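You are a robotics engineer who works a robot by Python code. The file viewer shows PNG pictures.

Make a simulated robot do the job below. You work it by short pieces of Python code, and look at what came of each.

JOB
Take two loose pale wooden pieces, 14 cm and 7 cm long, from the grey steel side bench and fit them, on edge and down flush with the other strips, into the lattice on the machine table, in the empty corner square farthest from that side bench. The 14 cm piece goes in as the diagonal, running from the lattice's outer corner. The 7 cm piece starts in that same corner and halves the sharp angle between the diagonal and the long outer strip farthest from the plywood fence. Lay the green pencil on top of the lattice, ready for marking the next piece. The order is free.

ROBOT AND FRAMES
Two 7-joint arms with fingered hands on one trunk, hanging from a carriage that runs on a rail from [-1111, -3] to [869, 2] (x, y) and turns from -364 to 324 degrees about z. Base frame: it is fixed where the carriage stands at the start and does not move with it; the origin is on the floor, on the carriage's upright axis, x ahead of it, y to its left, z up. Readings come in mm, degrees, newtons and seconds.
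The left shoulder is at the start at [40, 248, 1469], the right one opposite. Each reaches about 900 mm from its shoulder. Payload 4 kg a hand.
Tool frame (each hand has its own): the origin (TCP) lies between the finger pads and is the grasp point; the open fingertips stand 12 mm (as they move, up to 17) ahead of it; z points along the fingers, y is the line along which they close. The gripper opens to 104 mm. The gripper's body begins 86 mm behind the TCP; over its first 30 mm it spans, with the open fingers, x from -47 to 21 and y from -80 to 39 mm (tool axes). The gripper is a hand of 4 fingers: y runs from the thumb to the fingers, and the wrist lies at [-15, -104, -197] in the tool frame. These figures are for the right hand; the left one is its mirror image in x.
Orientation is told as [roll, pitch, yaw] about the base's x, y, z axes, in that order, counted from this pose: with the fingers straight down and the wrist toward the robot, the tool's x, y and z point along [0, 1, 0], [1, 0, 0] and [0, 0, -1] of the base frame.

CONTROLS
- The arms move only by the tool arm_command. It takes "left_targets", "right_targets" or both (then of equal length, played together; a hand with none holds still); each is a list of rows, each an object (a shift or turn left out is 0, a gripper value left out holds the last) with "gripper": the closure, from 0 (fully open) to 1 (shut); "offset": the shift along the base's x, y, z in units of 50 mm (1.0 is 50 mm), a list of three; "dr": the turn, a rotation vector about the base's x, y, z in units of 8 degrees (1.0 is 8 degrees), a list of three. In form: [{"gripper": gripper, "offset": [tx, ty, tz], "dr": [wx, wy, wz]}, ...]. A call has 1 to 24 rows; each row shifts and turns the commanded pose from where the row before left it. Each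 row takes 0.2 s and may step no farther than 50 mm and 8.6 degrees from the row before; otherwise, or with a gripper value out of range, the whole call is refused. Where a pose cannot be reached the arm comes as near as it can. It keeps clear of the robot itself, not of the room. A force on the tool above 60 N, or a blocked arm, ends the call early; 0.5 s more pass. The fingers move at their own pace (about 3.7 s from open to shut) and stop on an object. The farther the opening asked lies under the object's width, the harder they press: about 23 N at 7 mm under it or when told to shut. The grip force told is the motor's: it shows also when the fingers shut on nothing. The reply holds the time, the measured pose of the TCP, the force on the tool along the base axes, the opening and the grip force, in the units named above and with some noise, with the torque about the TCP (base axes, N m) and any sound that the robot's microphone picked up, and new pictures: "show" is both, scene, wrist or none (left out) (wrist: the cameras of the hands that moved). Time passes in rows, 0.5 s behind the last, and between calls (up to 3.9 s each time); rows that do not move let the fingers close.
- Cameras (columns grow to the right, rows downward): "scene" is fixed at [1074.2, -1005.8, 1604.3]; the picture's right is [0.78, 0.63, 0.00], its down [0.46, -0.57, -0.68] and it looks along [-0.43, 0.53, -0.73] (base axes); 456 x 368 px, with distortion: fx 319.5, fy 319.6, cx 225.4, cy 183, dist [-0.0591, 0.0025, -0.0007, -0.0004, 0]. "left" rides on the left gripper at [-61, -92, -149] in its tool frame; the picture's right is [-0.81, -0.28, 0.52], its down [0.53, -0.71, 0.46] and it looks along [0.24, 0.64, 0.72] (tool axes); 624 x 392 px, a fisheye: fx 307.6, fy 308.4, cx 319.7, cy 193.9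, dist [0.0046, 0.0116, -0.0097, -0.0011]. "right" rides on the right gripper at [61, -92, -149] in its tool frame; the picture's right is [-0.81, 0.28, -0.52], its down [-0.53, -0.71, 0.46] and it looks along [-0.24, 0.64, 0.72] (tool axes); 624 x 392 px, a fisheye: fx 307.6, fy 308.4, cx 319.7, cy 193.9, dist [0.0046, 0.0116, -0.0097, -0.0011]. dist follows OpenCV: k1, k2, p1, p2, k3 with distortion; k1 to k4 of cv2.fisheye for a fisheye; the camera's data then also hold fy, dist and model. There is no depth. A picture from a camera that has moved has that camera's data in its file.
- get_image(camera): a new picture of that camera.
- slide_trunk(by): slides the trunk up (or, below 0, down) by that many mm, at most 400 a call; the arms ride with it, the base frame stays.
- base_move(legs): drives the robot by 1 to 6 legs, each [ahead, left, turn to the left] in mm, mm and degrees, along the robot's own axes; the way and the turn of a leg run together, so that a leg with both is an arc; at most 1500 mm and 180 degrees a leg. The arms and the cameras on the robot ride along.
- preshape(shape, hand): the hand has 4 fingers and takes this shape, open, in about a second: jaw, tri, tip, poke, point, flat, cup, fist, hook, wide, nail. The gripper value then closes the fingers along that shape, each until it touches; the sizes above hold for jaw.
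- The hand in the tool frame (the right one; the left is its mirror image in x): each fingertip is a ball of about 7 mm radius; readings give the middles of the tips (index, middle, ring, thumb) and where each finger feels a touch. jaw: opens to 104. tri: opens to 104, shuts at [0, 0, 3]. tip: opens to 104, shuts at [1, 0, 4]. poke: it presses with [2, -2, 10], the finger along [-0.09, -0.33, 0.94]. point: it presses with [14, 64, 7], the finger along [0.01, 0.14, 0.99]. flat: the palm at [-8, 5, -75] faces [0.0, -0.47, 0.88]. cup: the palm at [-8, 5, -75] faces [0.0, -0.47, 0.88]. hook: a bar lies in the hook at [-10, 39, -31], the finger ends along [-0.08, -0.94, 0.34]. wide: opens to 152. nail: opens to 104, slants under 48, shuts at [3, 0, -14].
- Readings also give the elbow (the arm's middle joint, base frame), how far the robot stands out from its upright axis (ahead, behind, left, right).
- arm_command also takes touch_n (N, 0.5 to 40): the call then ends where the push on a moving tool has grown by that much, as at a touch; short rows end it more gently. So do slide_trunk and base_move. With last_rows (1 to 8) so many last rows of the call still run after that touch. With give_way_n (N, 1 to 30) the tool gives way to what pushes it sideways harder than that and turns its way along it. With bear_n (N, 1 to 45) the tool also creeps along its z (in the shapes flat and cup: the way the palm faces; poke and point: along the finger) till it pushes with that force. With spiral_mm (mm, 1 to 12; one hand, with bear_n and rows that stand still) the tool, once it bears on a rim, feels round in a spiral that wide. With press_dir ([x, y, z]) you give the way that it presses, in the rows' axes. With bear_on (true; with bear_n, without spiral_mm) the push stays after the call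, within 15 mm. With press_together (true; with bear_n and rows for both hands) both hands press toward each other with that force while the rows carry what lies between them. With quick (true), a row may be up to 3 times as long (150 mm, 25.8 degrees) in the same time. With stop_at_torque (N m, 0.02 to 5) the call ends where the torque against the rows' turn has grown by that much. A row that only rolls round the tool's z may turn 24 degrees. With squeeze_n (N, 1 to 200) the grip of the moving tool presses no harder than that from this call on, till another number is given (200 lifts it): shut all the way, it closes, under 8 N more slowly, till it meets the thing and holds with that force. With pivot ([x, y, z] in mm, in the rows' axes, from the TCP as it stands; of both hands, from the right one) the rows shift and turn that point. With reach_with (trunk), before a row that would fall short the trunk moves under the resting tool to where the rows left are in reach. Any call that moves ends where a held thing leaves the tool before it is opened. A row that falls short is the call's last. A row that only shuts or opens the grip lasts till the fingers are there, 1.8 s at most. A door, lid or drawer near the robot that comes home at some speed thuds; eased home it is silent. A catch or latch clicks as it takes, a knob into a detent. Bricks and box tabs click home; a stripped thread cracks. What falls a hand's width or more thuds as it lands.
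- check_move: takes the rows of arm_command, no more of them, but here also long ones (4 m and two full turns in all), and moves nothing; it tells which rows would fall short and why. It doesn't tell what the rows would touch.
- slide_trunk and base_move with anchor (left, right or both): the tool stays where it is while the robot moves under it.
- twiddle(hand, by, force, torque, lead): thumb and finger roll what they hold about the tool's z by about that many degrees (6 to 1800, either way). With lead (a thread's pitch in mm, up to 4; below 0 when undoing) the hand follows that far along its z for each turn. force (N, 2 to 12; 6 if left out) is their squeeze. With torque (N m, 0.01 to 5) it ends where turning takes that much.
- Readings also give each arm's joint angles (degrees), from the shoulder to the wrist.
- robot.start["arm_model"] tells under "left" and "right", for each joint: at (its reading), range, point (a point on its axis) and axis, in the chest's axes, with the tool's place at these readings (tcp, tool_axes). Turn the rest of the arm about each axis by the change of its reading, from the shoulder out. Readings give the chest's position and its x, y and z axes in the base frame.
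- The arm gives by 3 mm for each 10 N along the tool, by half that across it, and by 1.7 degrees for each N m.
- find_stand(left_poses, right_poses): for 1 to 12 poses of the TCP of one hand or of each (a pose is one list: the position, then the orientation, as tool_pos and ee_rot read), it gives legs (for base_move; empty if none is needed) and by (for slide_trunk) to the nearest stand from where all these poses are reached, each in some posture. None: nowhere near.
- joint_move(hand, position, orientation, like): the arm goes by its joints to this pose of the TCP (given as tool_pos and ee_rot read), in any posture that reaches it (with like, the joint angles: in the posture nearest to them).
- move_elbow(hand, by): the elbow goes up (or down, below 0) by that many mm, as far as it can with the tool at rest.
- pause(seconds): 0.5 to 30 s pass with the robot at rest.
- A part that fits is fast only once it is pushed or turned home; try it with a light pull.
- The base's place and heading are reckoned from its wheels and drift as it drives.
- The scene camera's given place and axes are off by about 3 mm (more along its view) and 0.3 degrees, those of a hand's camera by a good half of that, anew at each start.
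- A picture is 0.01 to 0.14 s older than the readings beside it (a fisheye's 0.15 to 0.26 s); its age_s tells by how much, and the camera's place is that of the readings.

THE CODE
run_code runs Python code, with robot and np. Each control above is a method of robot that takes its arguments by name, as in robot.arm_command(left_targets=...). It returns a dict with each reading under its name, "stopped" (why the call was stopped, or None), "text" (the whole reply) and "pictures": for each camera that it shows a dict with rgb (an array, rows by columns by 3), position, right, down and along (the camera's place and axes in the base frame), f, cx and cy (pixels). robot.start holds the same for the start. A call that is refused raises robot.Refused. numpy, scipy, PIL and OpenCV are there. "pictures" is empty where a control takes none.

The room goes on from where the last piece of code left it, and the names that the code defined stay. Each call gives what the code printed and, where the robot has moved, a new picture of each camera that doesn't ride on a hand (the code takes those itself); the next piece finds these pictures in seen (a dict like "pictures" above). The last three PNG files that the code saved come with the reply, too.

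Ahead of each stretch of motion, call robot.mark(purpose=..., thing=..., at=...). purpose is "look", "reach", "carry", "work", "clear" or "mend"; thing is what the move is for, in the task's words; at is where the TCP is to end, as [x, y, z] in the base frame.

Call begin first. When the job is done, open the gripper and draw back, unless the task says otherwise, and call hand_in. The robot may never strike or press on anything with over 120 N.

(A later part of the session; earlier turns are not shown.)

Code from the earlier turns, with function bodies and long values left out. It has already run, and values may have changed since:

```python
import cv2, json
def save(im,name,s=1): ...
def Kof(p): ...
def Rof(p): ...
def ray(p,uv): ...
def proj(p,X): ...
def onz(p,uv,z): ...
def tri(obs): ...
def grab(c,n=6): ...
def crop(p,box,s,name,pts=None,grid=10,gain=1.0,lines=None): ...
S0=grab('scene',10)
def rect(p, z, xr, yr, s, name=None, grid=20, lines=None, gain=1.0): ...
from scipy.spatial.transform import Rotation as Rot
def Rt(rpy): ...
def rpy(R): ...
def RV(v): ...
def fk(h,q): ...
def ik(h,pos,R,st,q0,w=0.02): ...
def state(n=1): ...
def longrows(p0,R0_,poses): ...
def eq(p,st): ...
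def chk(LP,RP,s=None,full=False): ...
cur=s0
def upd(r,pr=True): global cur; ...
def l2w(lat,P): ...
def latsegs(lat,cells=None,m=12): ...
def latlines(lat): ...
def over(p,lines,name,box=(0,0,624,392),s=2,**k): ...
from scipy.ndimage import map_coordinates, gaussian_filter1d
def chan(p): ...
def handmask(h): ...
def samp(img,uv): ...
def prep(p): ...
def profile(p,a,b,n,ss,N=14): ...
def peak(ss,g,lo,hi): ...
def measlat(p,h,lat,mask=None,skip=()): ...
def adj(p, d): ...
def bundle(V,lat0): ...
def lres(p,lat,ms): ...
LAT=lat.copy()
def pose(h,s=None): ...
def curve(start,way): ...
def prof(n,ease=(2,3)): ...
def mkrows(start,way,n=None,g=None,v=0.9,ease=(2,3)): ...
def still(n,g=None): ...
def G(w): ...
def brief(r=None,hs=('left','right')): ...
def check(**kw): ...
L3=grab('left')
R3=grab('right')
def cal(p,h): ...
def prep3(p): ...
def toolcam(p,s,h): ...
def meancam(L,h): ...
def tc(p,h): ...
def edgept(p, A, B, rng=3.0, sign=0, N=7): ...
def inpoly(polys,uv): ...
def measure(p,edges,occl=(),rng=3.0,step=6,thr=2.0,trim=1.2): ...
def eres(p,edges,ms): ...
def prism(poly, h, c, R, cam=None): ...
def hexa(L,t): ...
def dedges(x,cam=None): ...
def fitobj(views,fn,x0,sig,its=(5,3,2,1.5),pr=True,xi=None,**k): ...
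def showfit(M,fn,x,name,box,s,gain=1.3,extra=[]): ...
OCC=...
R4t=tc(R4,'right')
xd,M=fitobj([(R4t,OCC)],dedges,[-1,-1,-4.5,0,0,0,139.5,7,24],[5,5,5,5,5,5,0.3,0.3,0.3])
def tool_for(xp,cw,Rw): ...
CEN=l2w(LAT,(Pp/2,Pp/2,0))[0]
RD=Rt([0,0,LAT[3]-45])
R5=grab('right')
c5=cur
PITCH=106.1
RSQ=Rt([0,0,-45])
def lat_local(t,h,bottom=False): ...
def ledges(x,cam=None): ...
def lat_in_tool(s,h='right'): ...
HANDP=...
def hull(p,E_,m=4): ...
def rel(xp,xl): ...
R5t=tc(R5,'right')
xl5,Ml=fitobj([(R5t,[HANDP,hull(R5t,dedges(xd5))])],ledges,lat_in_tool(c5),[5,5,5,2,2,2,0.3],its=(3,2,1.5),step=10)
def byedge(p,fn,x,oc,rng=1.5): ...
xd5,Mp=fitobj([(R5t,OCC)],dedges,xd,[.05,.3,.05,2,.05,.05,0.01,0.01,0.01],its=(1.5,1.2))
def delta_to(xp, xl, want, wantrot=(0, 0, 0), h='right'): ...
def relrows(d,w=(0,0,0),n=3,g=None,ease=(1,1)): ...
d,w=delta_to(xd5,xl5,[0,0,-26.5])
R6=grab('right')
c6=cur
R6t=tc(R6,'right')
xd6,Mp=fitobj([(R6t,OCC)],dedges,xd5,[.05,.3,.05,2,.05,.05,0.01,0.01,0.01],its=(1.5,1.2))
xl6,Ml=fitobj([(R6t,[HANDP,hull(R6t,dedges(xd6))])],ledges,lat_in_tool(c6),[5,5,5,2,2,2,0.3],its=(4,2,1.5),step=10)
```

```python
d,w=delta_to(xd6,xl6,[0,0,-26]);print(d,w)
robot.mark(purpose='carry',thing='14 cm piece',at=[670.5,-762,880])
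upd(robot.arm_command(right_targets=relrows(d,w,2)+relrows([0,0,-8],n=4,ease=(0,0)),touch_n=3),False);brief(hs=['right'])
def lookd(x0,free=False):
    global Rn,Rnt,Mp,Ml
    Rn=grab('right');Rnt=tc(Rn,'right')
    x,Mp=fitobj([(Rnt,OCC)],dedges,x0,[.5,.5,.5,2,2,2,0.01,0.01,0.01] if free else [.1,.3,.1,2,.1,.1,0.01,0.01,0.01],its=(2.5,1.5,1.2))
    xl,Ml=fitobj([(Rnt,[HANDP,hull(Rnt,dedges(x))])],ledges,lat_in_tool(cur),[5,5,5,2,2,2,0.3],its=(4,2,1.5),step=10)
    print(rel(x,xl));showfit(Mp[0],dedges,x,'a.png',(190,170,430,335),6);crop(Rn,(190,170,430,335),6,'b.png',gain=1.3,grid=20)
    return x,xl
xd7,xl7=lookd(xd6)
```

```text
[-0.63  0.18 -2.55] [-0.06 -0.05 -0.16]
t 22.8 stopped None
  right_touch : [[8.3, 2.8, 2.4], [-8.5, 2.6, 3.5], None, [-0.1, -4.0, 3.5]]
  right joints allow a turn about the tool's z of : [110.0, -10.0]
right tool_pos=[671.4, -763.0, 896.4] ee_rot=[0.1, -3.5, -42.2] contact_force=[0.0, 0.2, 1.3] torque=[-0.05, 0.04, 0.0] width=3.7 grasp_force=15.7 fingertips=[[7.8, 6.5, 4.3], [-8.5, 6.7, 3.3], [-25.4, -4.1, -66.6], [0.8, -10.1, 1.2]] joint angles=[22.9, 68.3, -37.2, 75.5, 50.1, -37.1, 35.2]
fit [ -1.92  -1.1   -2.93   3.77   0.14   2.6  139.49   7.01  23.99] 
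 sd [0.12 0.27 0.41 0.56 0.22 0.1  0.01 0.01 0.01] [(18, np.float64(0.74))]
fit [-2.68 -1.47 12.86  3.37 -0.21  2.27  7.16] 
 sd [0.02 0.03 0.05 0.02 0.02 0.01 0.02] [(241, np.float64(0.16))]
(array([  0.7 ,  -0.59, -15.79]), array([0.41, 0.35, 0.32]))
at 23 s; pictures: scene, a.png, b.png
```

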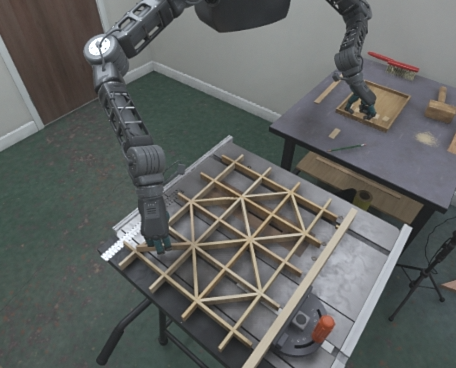

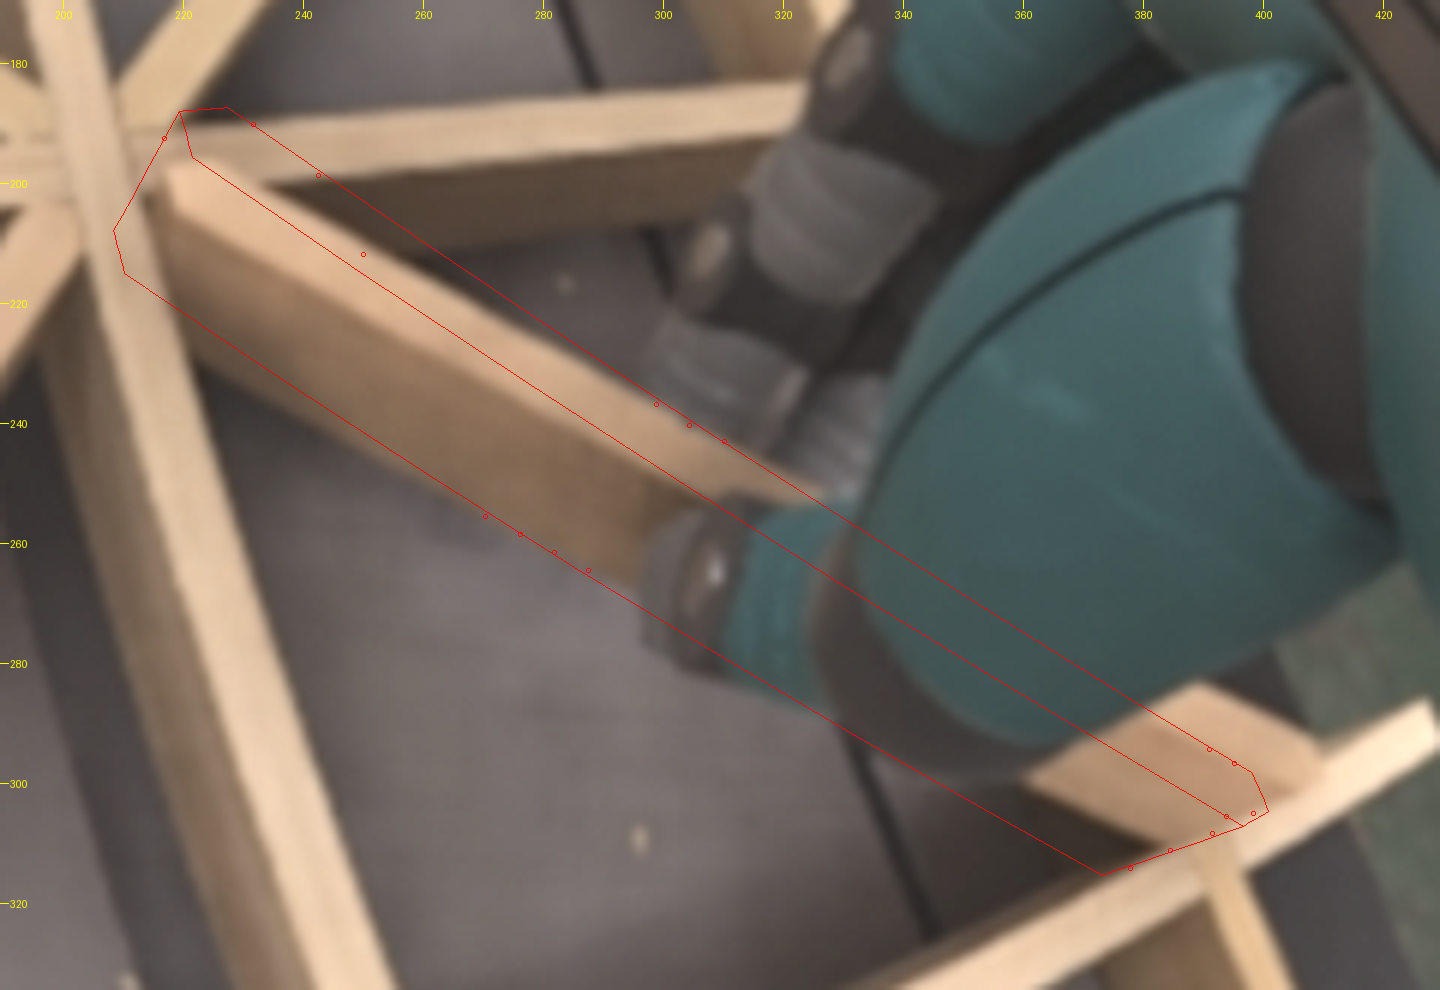

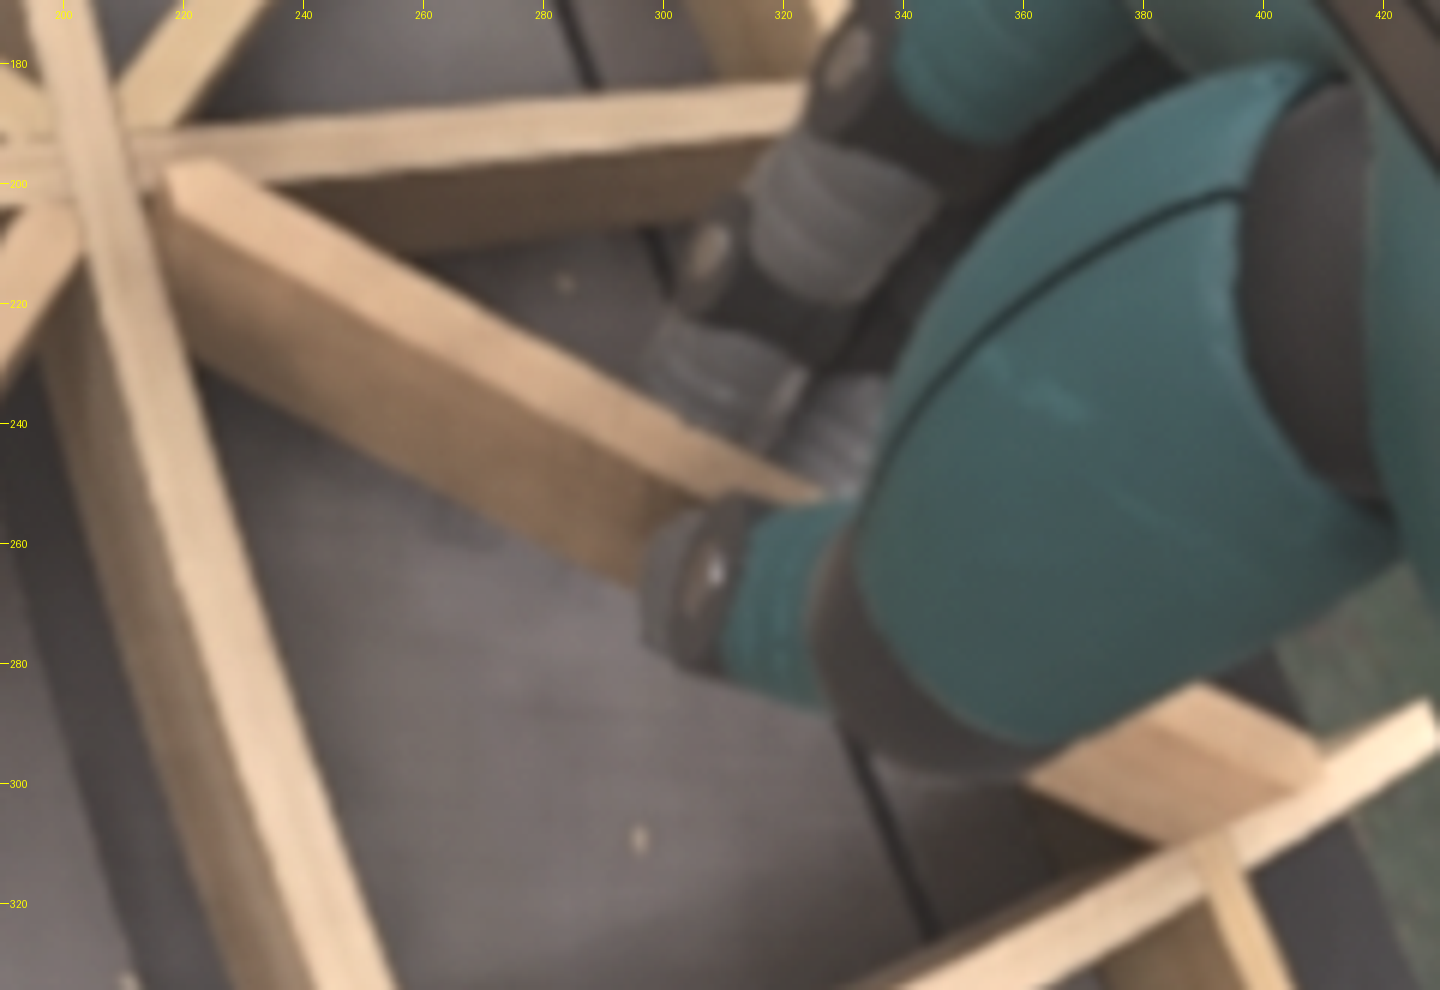

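```python
OCC2=OCC+[[(190,200),(214,200),(226,240),(190,240)]]
xi=xd6.copy();xi[4]=-8;xi[0]=-2
xd7,Mp=fitobj([(Rnt,OCC2)],dedges,xi,[2,.5,1,2,4,1,0.01,0.01,0.01],its=(4,2.5,1.5,1.2))
xl7,Ml=fitobj([(Rnt,[HANDP,hull(Rnt,dedges(xd7))])],ledges,xl7,[5,5,5,2,2,2,0.3],its=(2,1.5),step=10)
def ends(xp,xl):
    c,w=rel(xp,xl);R=RV(w);L=xp[6]
    for nm,q in(('inner top',(L/2,0,0)),('inner bot',(L/2,0,24)),('outer top',(-L/2,0,0)),('outer bot',(-L/2,0,24))): print(nm,c+R@np.array(q))
    print('rot',w,'corner at +-',(PITCH-7)/np.sqrt(2))
ends(xd7,xl7)
showfit(Mp[0],dedges,xd7,'a.png',(190,170,430,335),6)
R7t=Rnt
S7=grab('scene');crop(S7,(115,215,205,290),12,'b.png')
crop(Rn,(350,270,430,335),14,'c.png',gain=1.2)
```

```text
fit [ -2.72  -0.7   -3.78   2.08  -6.61   1.01 139.49   7.01  23.99] 
 sd [0.17 0.22 0.38 0.17 0.42 0.26 0.01 0.01 0.01] [(56, np.float64(0.16))]
fit [-2.68 -1.47 12.86  3.37 -0.21  2.27  7.16] 
 sd [0.02 0.02 0.04 0.02 0.02 0.01 0.02] [(243, np.float64(0.16))]
inner top [69.21 -1.41 -8.86]
inner bot [66.53 -0.79 14.98]
outer top [-69.39   1.   -24.46]
outer bot [-72.06   1.62  -0.62]
rot [-1.41 -6.41 -1.07] corner at +- 70.07428201558685
at 23 s; pictures: a.png, b.png, c.png
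```

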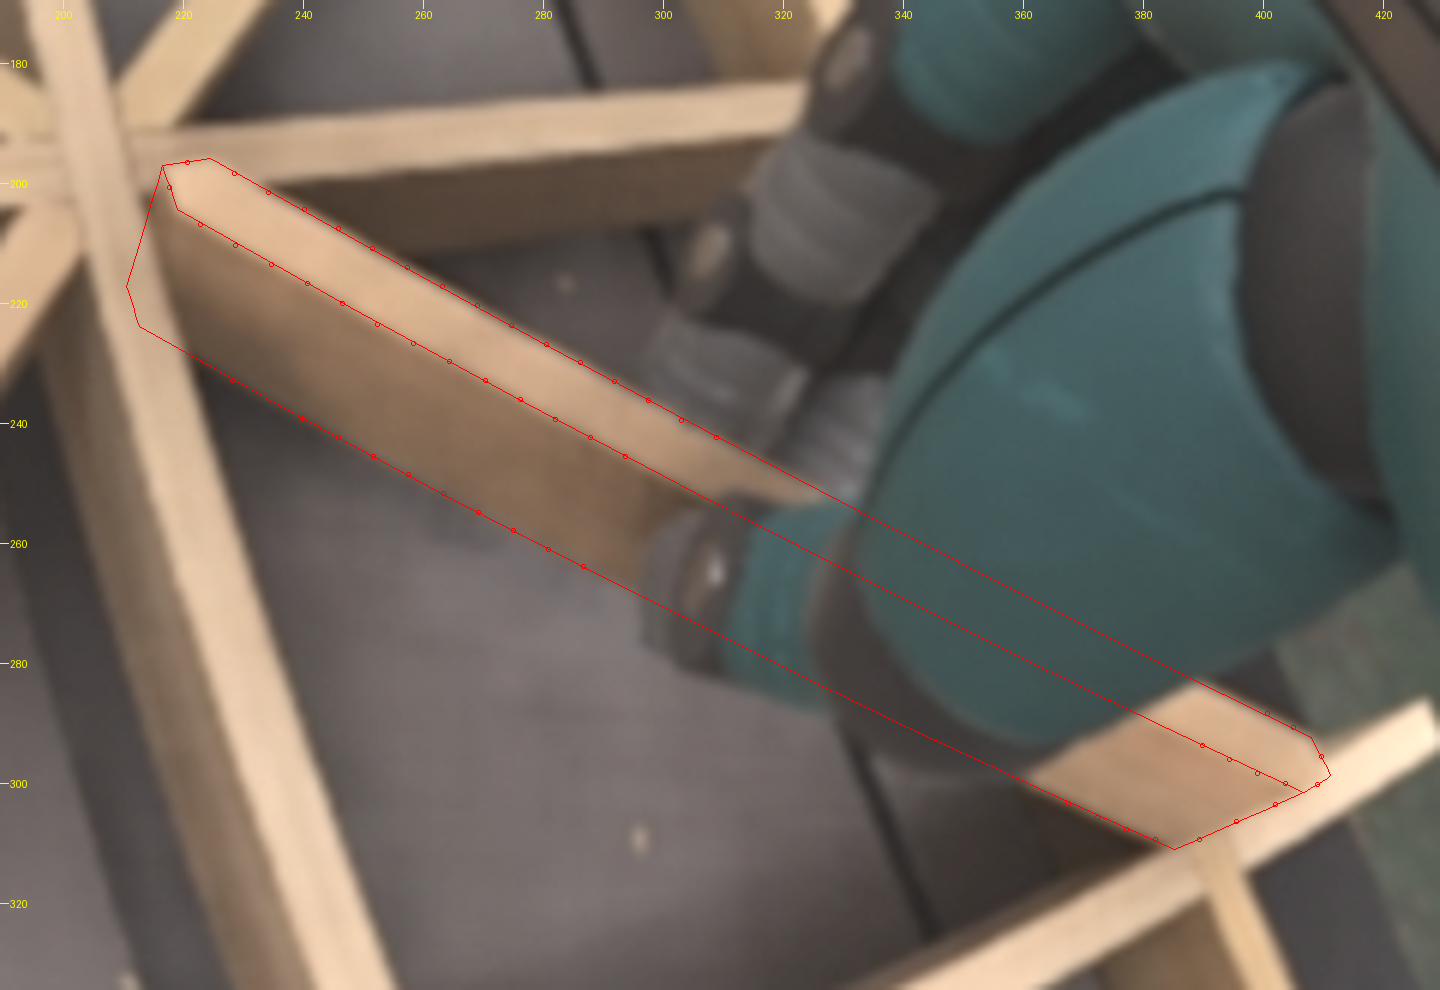

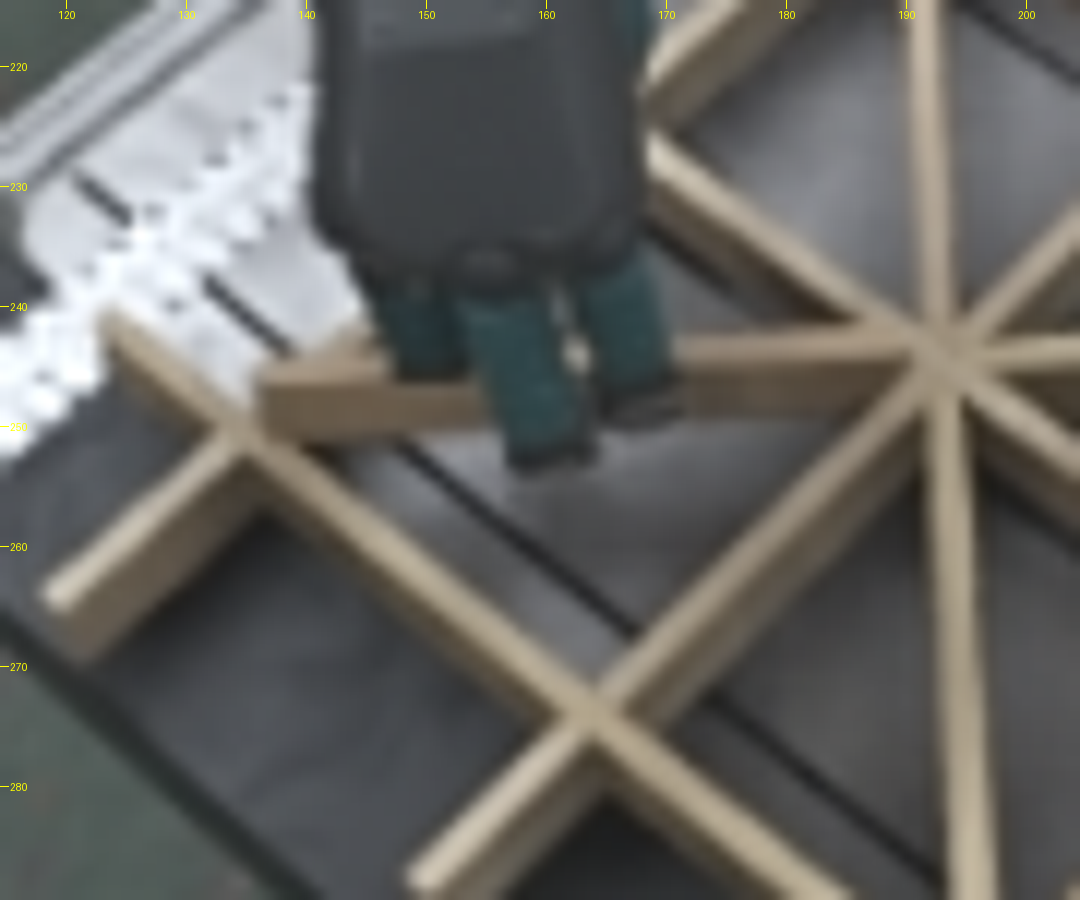

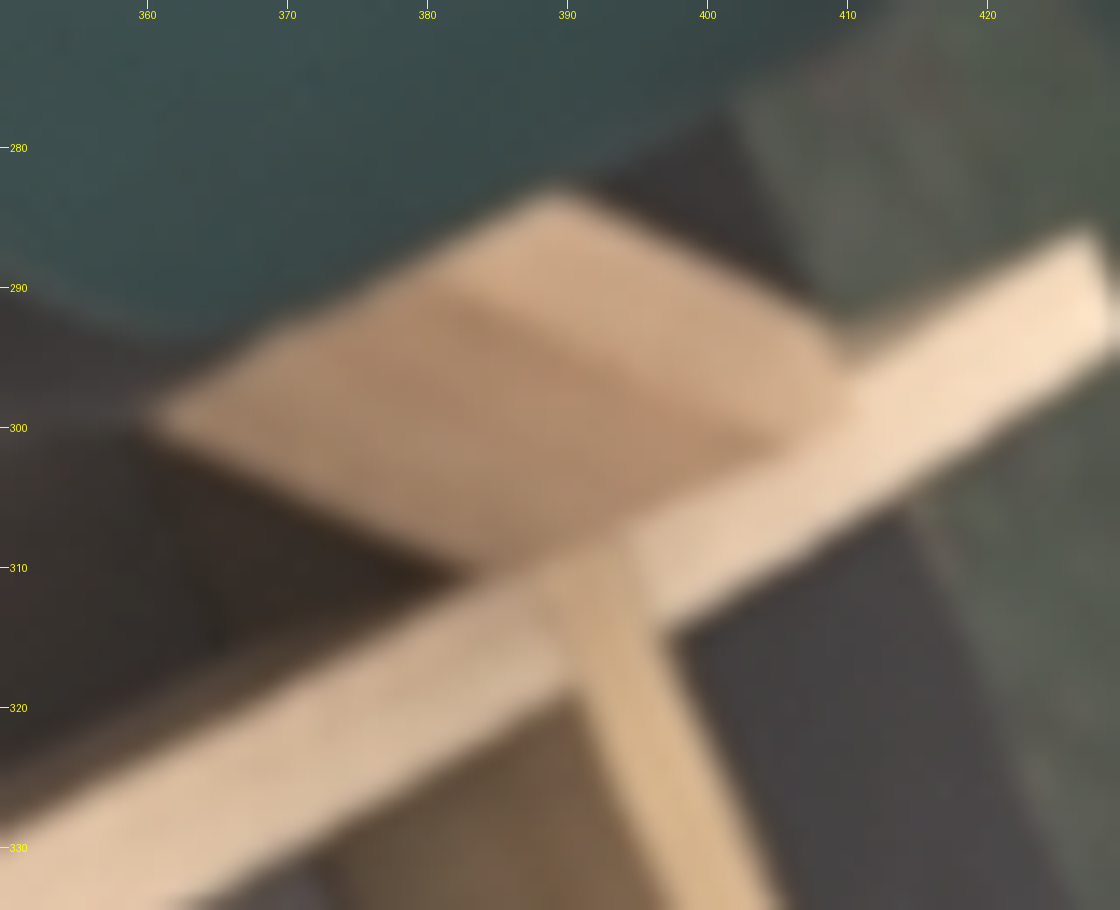

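```python
wr=np.array([0,-2.0,0]);want=np.array([-69.1,0,-0.5])-RV(wr)@np.array([-xd7[6]/2,0,24])
d,w=delta_to(xd7,xl7,want,wr);print(d,w)
robot.mark(purpose='mend',thing='14 cm piece',at=[float(a) for a in pose('right')[0]+d])
upd(robot.arm_command(right_targets=relrows(d,w,5)+still(2),touch_n=6),False);brief(hs=['right'])
def lookd(x0,sig=[1,.5,.5,2,3,1]):
    global Rn,Rnt,Mp,Ml
    Rn=grab('right');Rnt=tc(Rn,'right')
    xl,Ml=fitobj([(Rnt,[HANDP,hull(Rnt,dedges(x0),7)])],ledges,lat_in_tool(cur),[5,5,5,2,2,2,0.3],its=(4,2,1.5),step=10)
    # the strip that hides the sunk inner end
    P=PITCH;Q=(np.array([[0,P-4.5,0],[P,P-4.5,0],[P,P+20,0],[0,P+20,0]])-[P/2,P/2,0])@RSQ@RV(xl[3:6]).T+xl[:3]
    oc=np.concatenate([proj(Rnt,np.linspace(Q[i],Q[(i+1)%4],6)) for i in range(4)])
    x,Mp=fitobj([(Rnt,OCC+[oc])],dedges,x0,list(sig)+[0.01,0.01,0.01],its=(4,2.5,1.5,1.2))
    ends(x,xl);showfit(Mp[0],dedges,x,'a.png',(190,160,440,335),5);crop(Rn,(190,160,440,335),5,'b.png',gain=1.2,grid=20)
    return x,xl
xd8,xl8=lookd(xd7)
```

```text
[1.37 1.17 5.59] [ 4.13 -2.1  -1.09]
t 24.6 stopped None
  left_mean force : [0.1, -0.22, -0.29]
  right_mean force : [-0.27, -0.12, 0.91]
  right_touch : [[8.6, 2.9, 3.2], [-8.1, 2.2, 3.0], None, [0.3, -4.7, 3.9]]
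  right joints allow a turn about the tool's z of : [110.0, -10.0]
right tool_pos=[672.5, -762.3, 902.3] ee_rot=[4.5, -2.7, -43.7] contact_force=[0.1, 0.0, 1.0] torque=[-0.03, 0.01, 0.0] width=3.7 grasp_force=15.9 fingertips=[[8.0, 7.1, 3.1], [-8.5, 6.7, 3.3], [-25.4, -4.1, -66.6], [-0.4, -9.4, 2.4]] joint angles=[22.7, 68.9, -36.3, 74.5, 57.2, -36.0, 32.7]
fit [-5.28 -1.74 17.45  2.48 -4.77  0.9   7.18] 
 sd [0.03 0.03 0.06 0.02 0.02 0.01 0.03] [(231, np.float64(0.17))]
fit [ -2.7   -0.69  -3.72   1.87  -7.31   0.61 139.49   7.01  23.99] 
 sd [0.16 0.16 0.28 0.16 0.39 0.23 0.01 0.01 0.01] [(59, np.float64(0.26))]
inner top [ 70.5   -0.12 -18.24]
inner bot [69.44  0.15  5.73]
outer top [-68.86   0.34 -24.43]
outer bot [-69.92   0.6   -0.45]
rot [-0.63 -2.54 -0.2 ] corner at +- 70.07428201558685
at 25 s; pictures: scene, a.png, b.png
```

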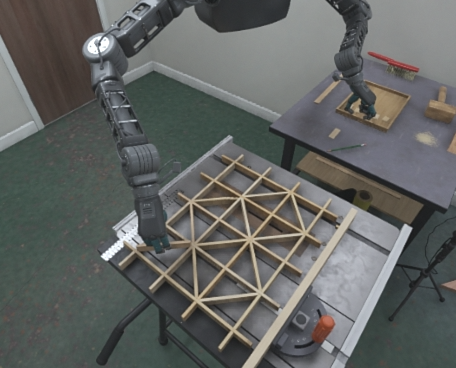

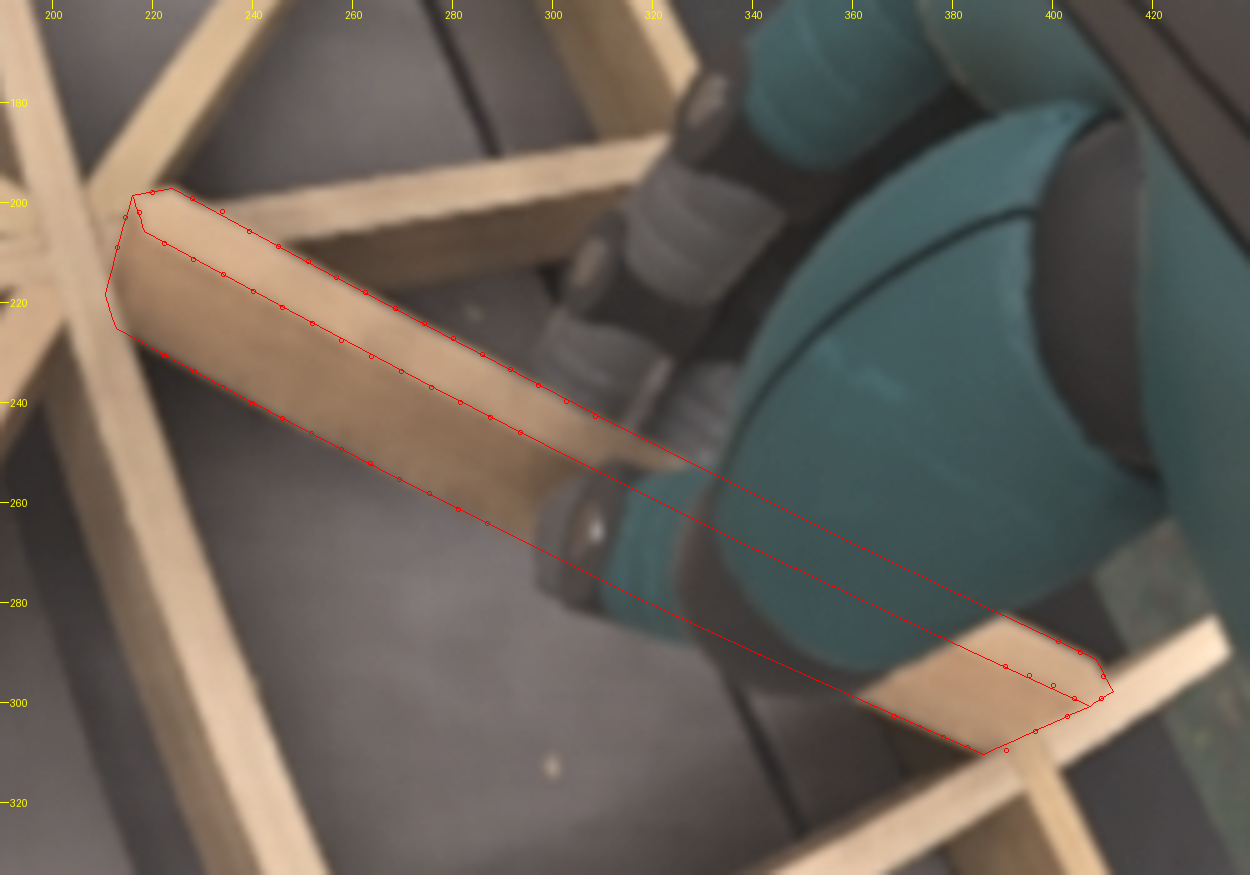

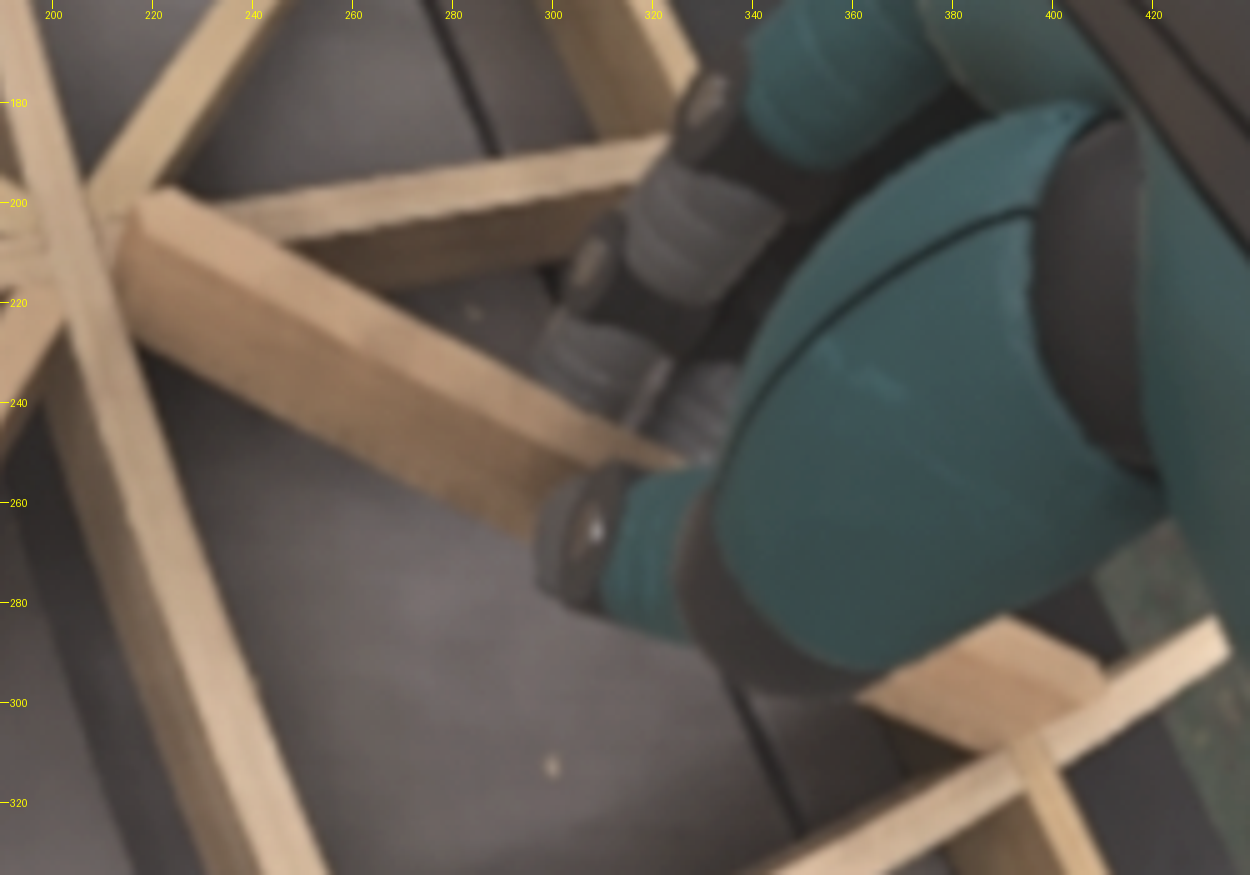

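```python
def tipmove(x,xl,tip,wr):
    wr=np.array(wr,float);return delta_to(x,xl,np.array(tip)-RV(wr)@np.array([-x[6]/2,0,24]),wr)
d1,w1=tipmove(xd8,xl8,[-68.9,-0.15,-0.45],[0,-2.2,0.08])
d2,w2=tipmove(xd8,xl8,[-69.0,-0.15,2.5],[0,-1.0,0.08]);print(d1,w1,d2,w2)
upd(robot.arm_command(right_targets=relrows(d1,w1,2)+relrows(d2-d1,w2-w1,2)+still(2),touch_n=6),False);brief(hs=['right'])
xd9,xl9=lookd(xd8)
```

```text
[0.51 0.78 0.42] [ 0.68  0.21 -0.3 ] [ 0.16  0.42 -0.98] [ 1.54 -0.63 -0.28]
t 26.6 stopped None
  left_mean force : [-0.24, -0.21, 0.13]
  right_mean force : [-0.43, -0.63, -0.05]
  right_touch : [[8.3, 3.1, 3.4], [-7.5, 2.1, 2.3], None, [0.5, -4.3, 2.6]]
  right joints allow a turn about the tool's z of : [110.0, -10.0]
right tool_pos=[672.8, -762.3, 899.7] ee_rot=[5.9, -2.0, -43.7] contact_force=[-1.3, -0.6, -0.1] torque=[-0.04, -0.01, -0.01] width=4.2 grasp_force=16.1 fingertips=[[8.0, 7.1, 3.1], [-8.5, 6.7, 3.3], [-25.4, -4.1, -66.6], [-0.4, -9.4, 2.4]] joint angles=[22.9, 68.5, -36.1, 73.5, 59.9, -35.9, 30.7]
fit [-4.93 -1.81 15.83  1.73 -6.2   1.    7.19] 
 sd [0.03 0.03 0.05 0.02 0.02 0.01 0.03] [(230, np.float64(0.18))]
fit [ -2.8   -0.98  -4.19   2.51  -5.26   1.32 139.49   7.02  23.99] 
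 sd [0.14 0.22 0.36 0.18 0.4  0.24 0.01 0.01 0.01] [(59, np.float64(0.33))]
inner top [ 69.7    0.52 -21.29]
inner bot [70.09  0.18  2.7 ]
outer top [-69.78  -0.13 -19.01]
outer bot [-69.38  -0.47   4.99]
rot [0.81 0.94 0.26] corner at +- 70.07428201558685
at 27 s; pictures: scene, a.png, b.png
```

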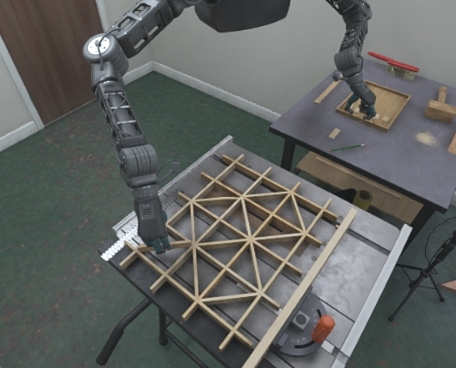

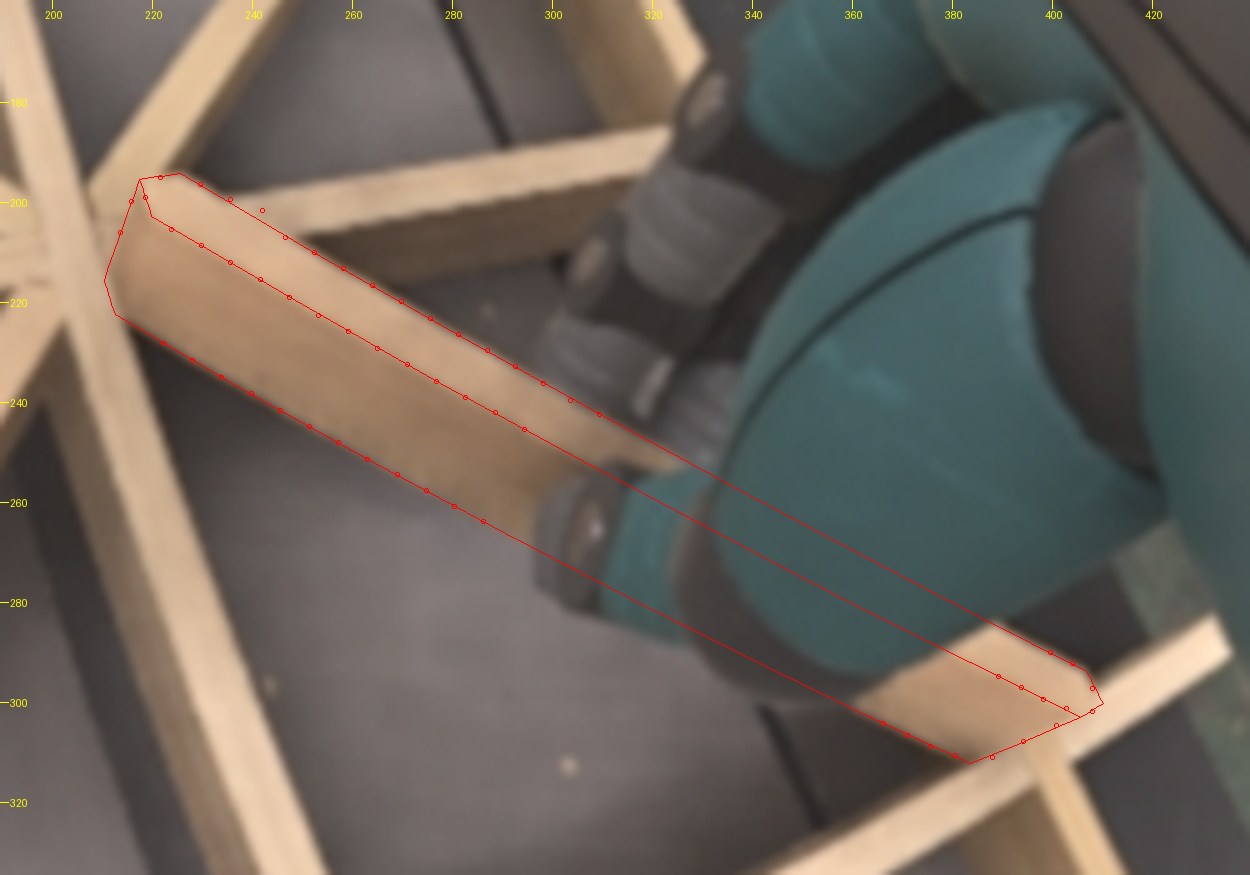

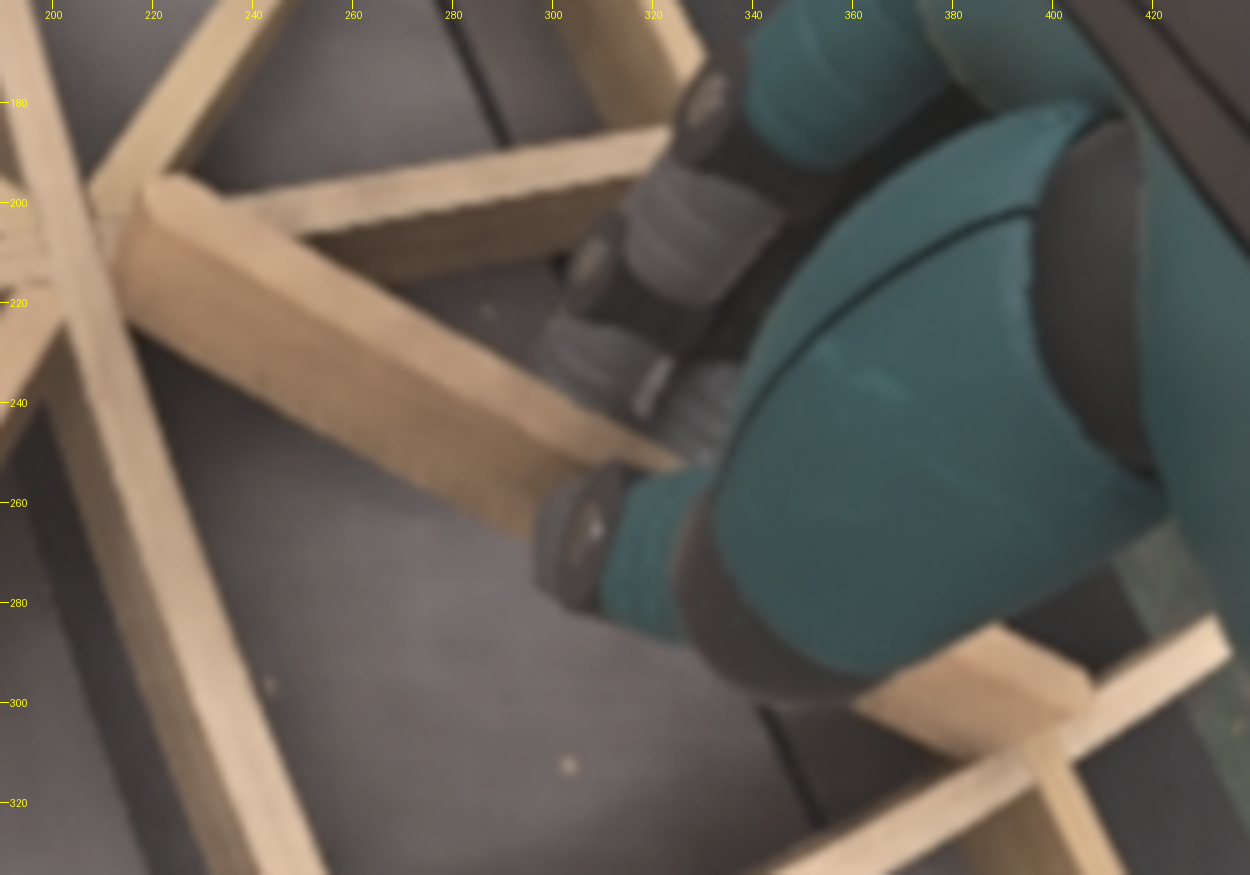

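```python
d1,w1=delta_to(xd9,xl9,[0,0,-17],[0.3,0.2,0.1]);print(d1,w1)
robot.mark(purpose='work',thing='14 cm piece',at=[672.5,-762.3,879.5])
upd(robot.arm_command(right_targets=relrows(d1,w1,1)+relrows([0,0,-20],n=6,ease=(0,2))+still(2),touch_n=8),False);brief(hs=['right'])
xd10,xl10=lookd(xd9);c10=cur;R10=Rn
```

```text
[-0.13  0.1  -3.18] [-0.88  0.16  0.16]
t 28.7 stopped None
  left_mean force : [-0.69, -0.23, -0.23]
  right_mean force : [-0.91, 1.13, 5.27]
  right_touch : [[7.6, 2.0, 2.6], [-8.2, 2.0, 2.7], None, [-0.2, -4.3, 3.0]]
  right joints allow a turn about the tool's z of : [110.0, -10.0]
right tool_pos=[674.2, -759.9, 880.7] ee_rot=[5.4, -2.6, -43.7] contact_force=[-1.0, 0.9, 4.9] torque=[-0.02, 0.01, 0.01] width=4.3 grasp_force=16.3 fingertips=[[8.0, 7.1, 3.1], [-7.7, 5.7, 3.1], [-25.4, -4.1, -66.6], [-0.4, -9.4, 2.4]] joint angles=[22.5, 66.3, -36.6, 71.5, 57.3, -34.0, 31.2]
fit [-2.73 -1.09 -4.12  2.43 -5.61  0.8   7.16] 
 sd [0.03 0.03 0.05 0.02 0.02 0.01 0.03] [(242, np.float64(0.2))]
fit [ -2.82  -1.95  -6.13   1.94  -5.18   0.66 139.49   7.02  23.99] 
 sd [0.25 0.26 0.43 0.19 0.5  0.31 0.01 0.01 0.01] [(54, np.float64(0.25))]
inner top [69.45 -1.1  -2.48]
inner bot [69.63 -0.89 21.52]
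outer top [-70.04  -0.77  -1.43]
outer bot [-69.86  -0.56  22.57]
rot [-0.5   0.43 -0.13] corner at +- 70.07428201558685
at 29 s; pictures: scene, a.png, b.png
```

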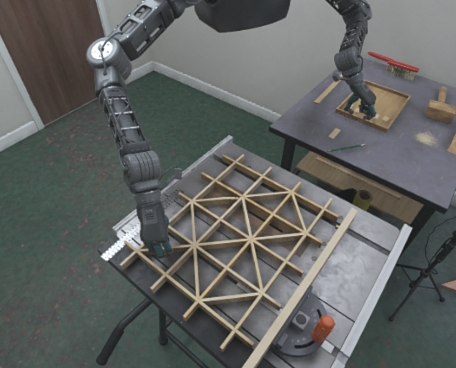

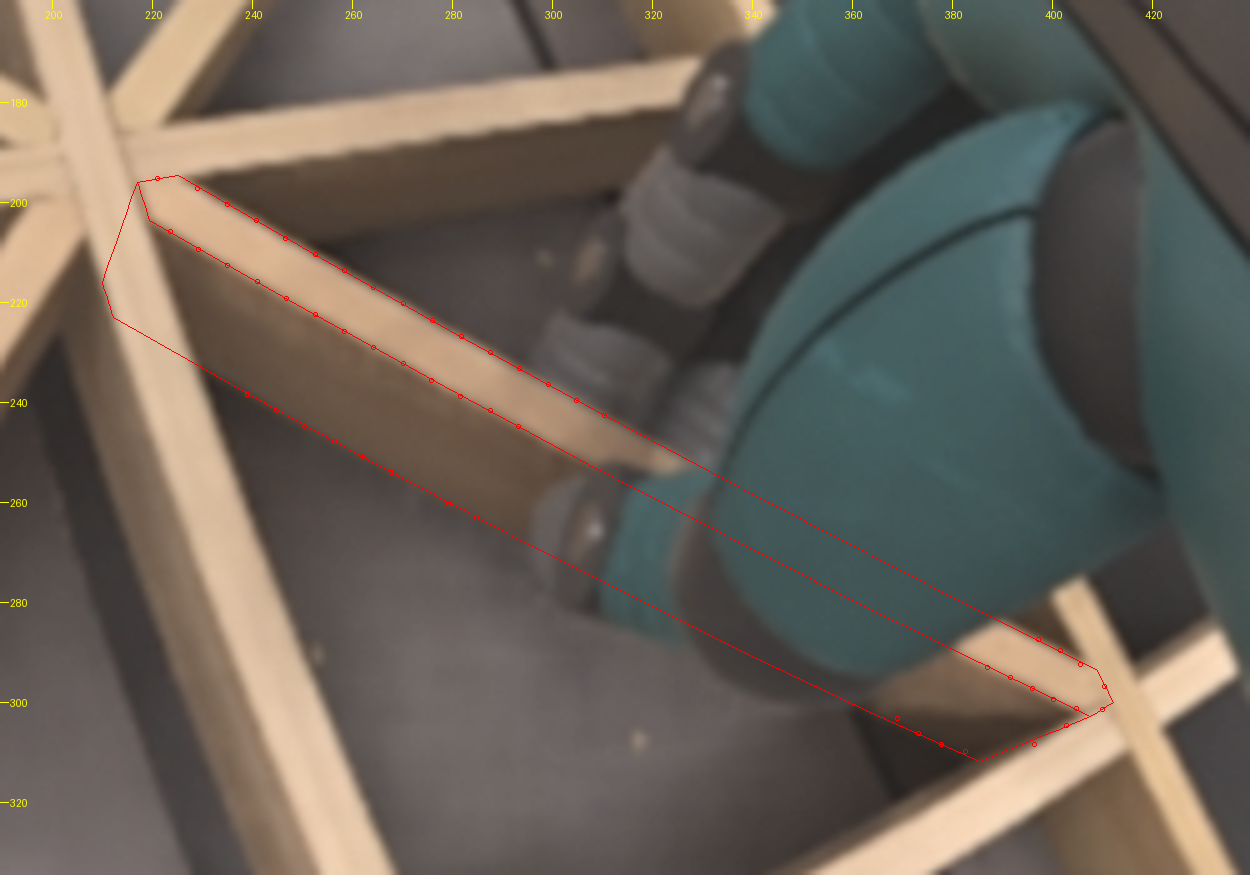

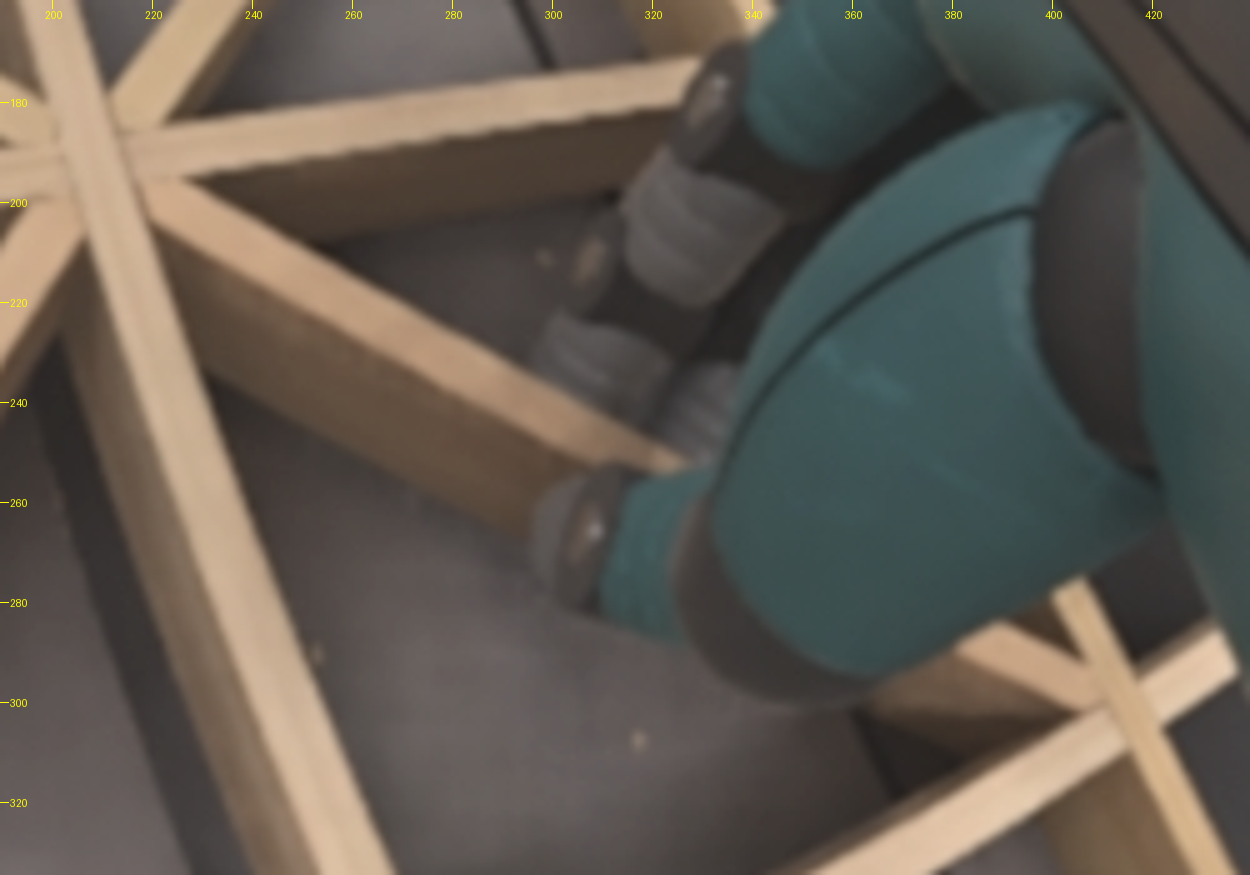

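```python
def sqcam(pt,xl):
    Rl=RV(xl[3:6]);q=dict(pt);q['position']=Rl.T@(pt['position']-xl[:3])
    for k in('right','down','along'): q[k]=Rl.T@pt[k]
    return q
def topcentre(q,a,b,n):
    ss=np.arange(-10,10.01,0.1);pr,uv=profile(q,np.array(a,float),np.array(b,float),n,ss);g=gaussian_filter1d(pr,2,order=1)
    e0=peak(ss,g,-7,0);e1=peak(ss,-g,0,7);return e0,e1
q=sqcam(Rnt,xl10);print(q['position'])
for a,b in((50,60),(20,30),(-60,-52)): print(a,topcentre(q,(a,0,0),(b,0,0),(0,1,0)))
S10=grab('scene')
def scene_sq(S,occl=()):
    p=cal(S,'scene');q=dict(p);q['position']=RD.T@(p['position']-CEN)
    for k in('right','down','along'): q[k]=RD.T@p[k]
    return q
for S in (S0,S10):
    ms=measlat(cal({k:v for k,v in S.items() if k not in('sp','sp3')},'scene'),'scene',LAT)
    print([np.median([m['c'] for m in ms if m['k'][0]==a and m['k'][2] in js]).round(2) for a in 'xy' for js in((-1,0,1),(3,4))])
q=scene_sq(S10);print(q['position'])
for a,b in((42,58),(-60,-50)): print(a,topcentre(q,(a,0,0),(b,0,0),(0,1,0)))
print('old diagonal',topcentre(q,(120,0,0),(180,0,0),(0,1,0)))
crop(S10,(115,215,235,290),10,'b.png')
```

```text
[  48.32  -97.32 -147.82]
50 (np.float64(-3.121575538849174), np.float64(4.1178855000745545))
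20 (np.float64(-3.2198720723968375), np.float64(4.059775006179971))
-60 (np.float64(-3.4031277982239323), np.float64(3.8872820143895317))
[np.float64(0.03), np.float64(0.08), np.float64(-0.01), np.float64(-0.03)]
[np.float64(2.43), np.float64(2.3), np.float64(2.04), np.float64(1.33)]
[ 107.75  455.45 -717.32]
42 (np.float64(-3.5305954341526276), np.float64(3.5044227228541485))
-60 (np.float64(-3.1281220287212985), np.float64(3.1123442363097755))
old diagonal (np.float64(-4.4116105577401745), np.float64(3.384424948635817))
at 29 s; pictures: b.png
```

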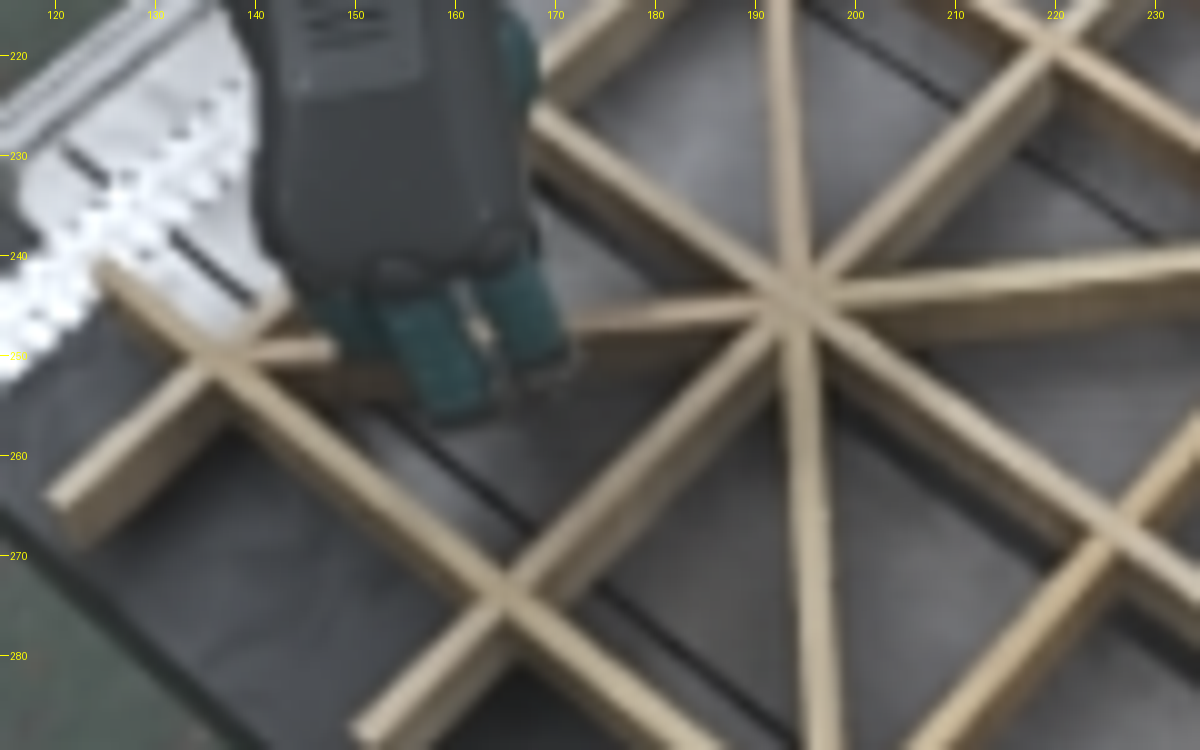

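```python
crop(R3,(395,0,540,120),9,'a.png',gain=1.8)
crop(L3,(230,110,370,350),5,'b.png',gain=1.8)
crop(S10,(325,45,395,135),12,'c.png',gain=1.5)
```

```text
at 29 s; pictures: a.png, b.png, c.png
```

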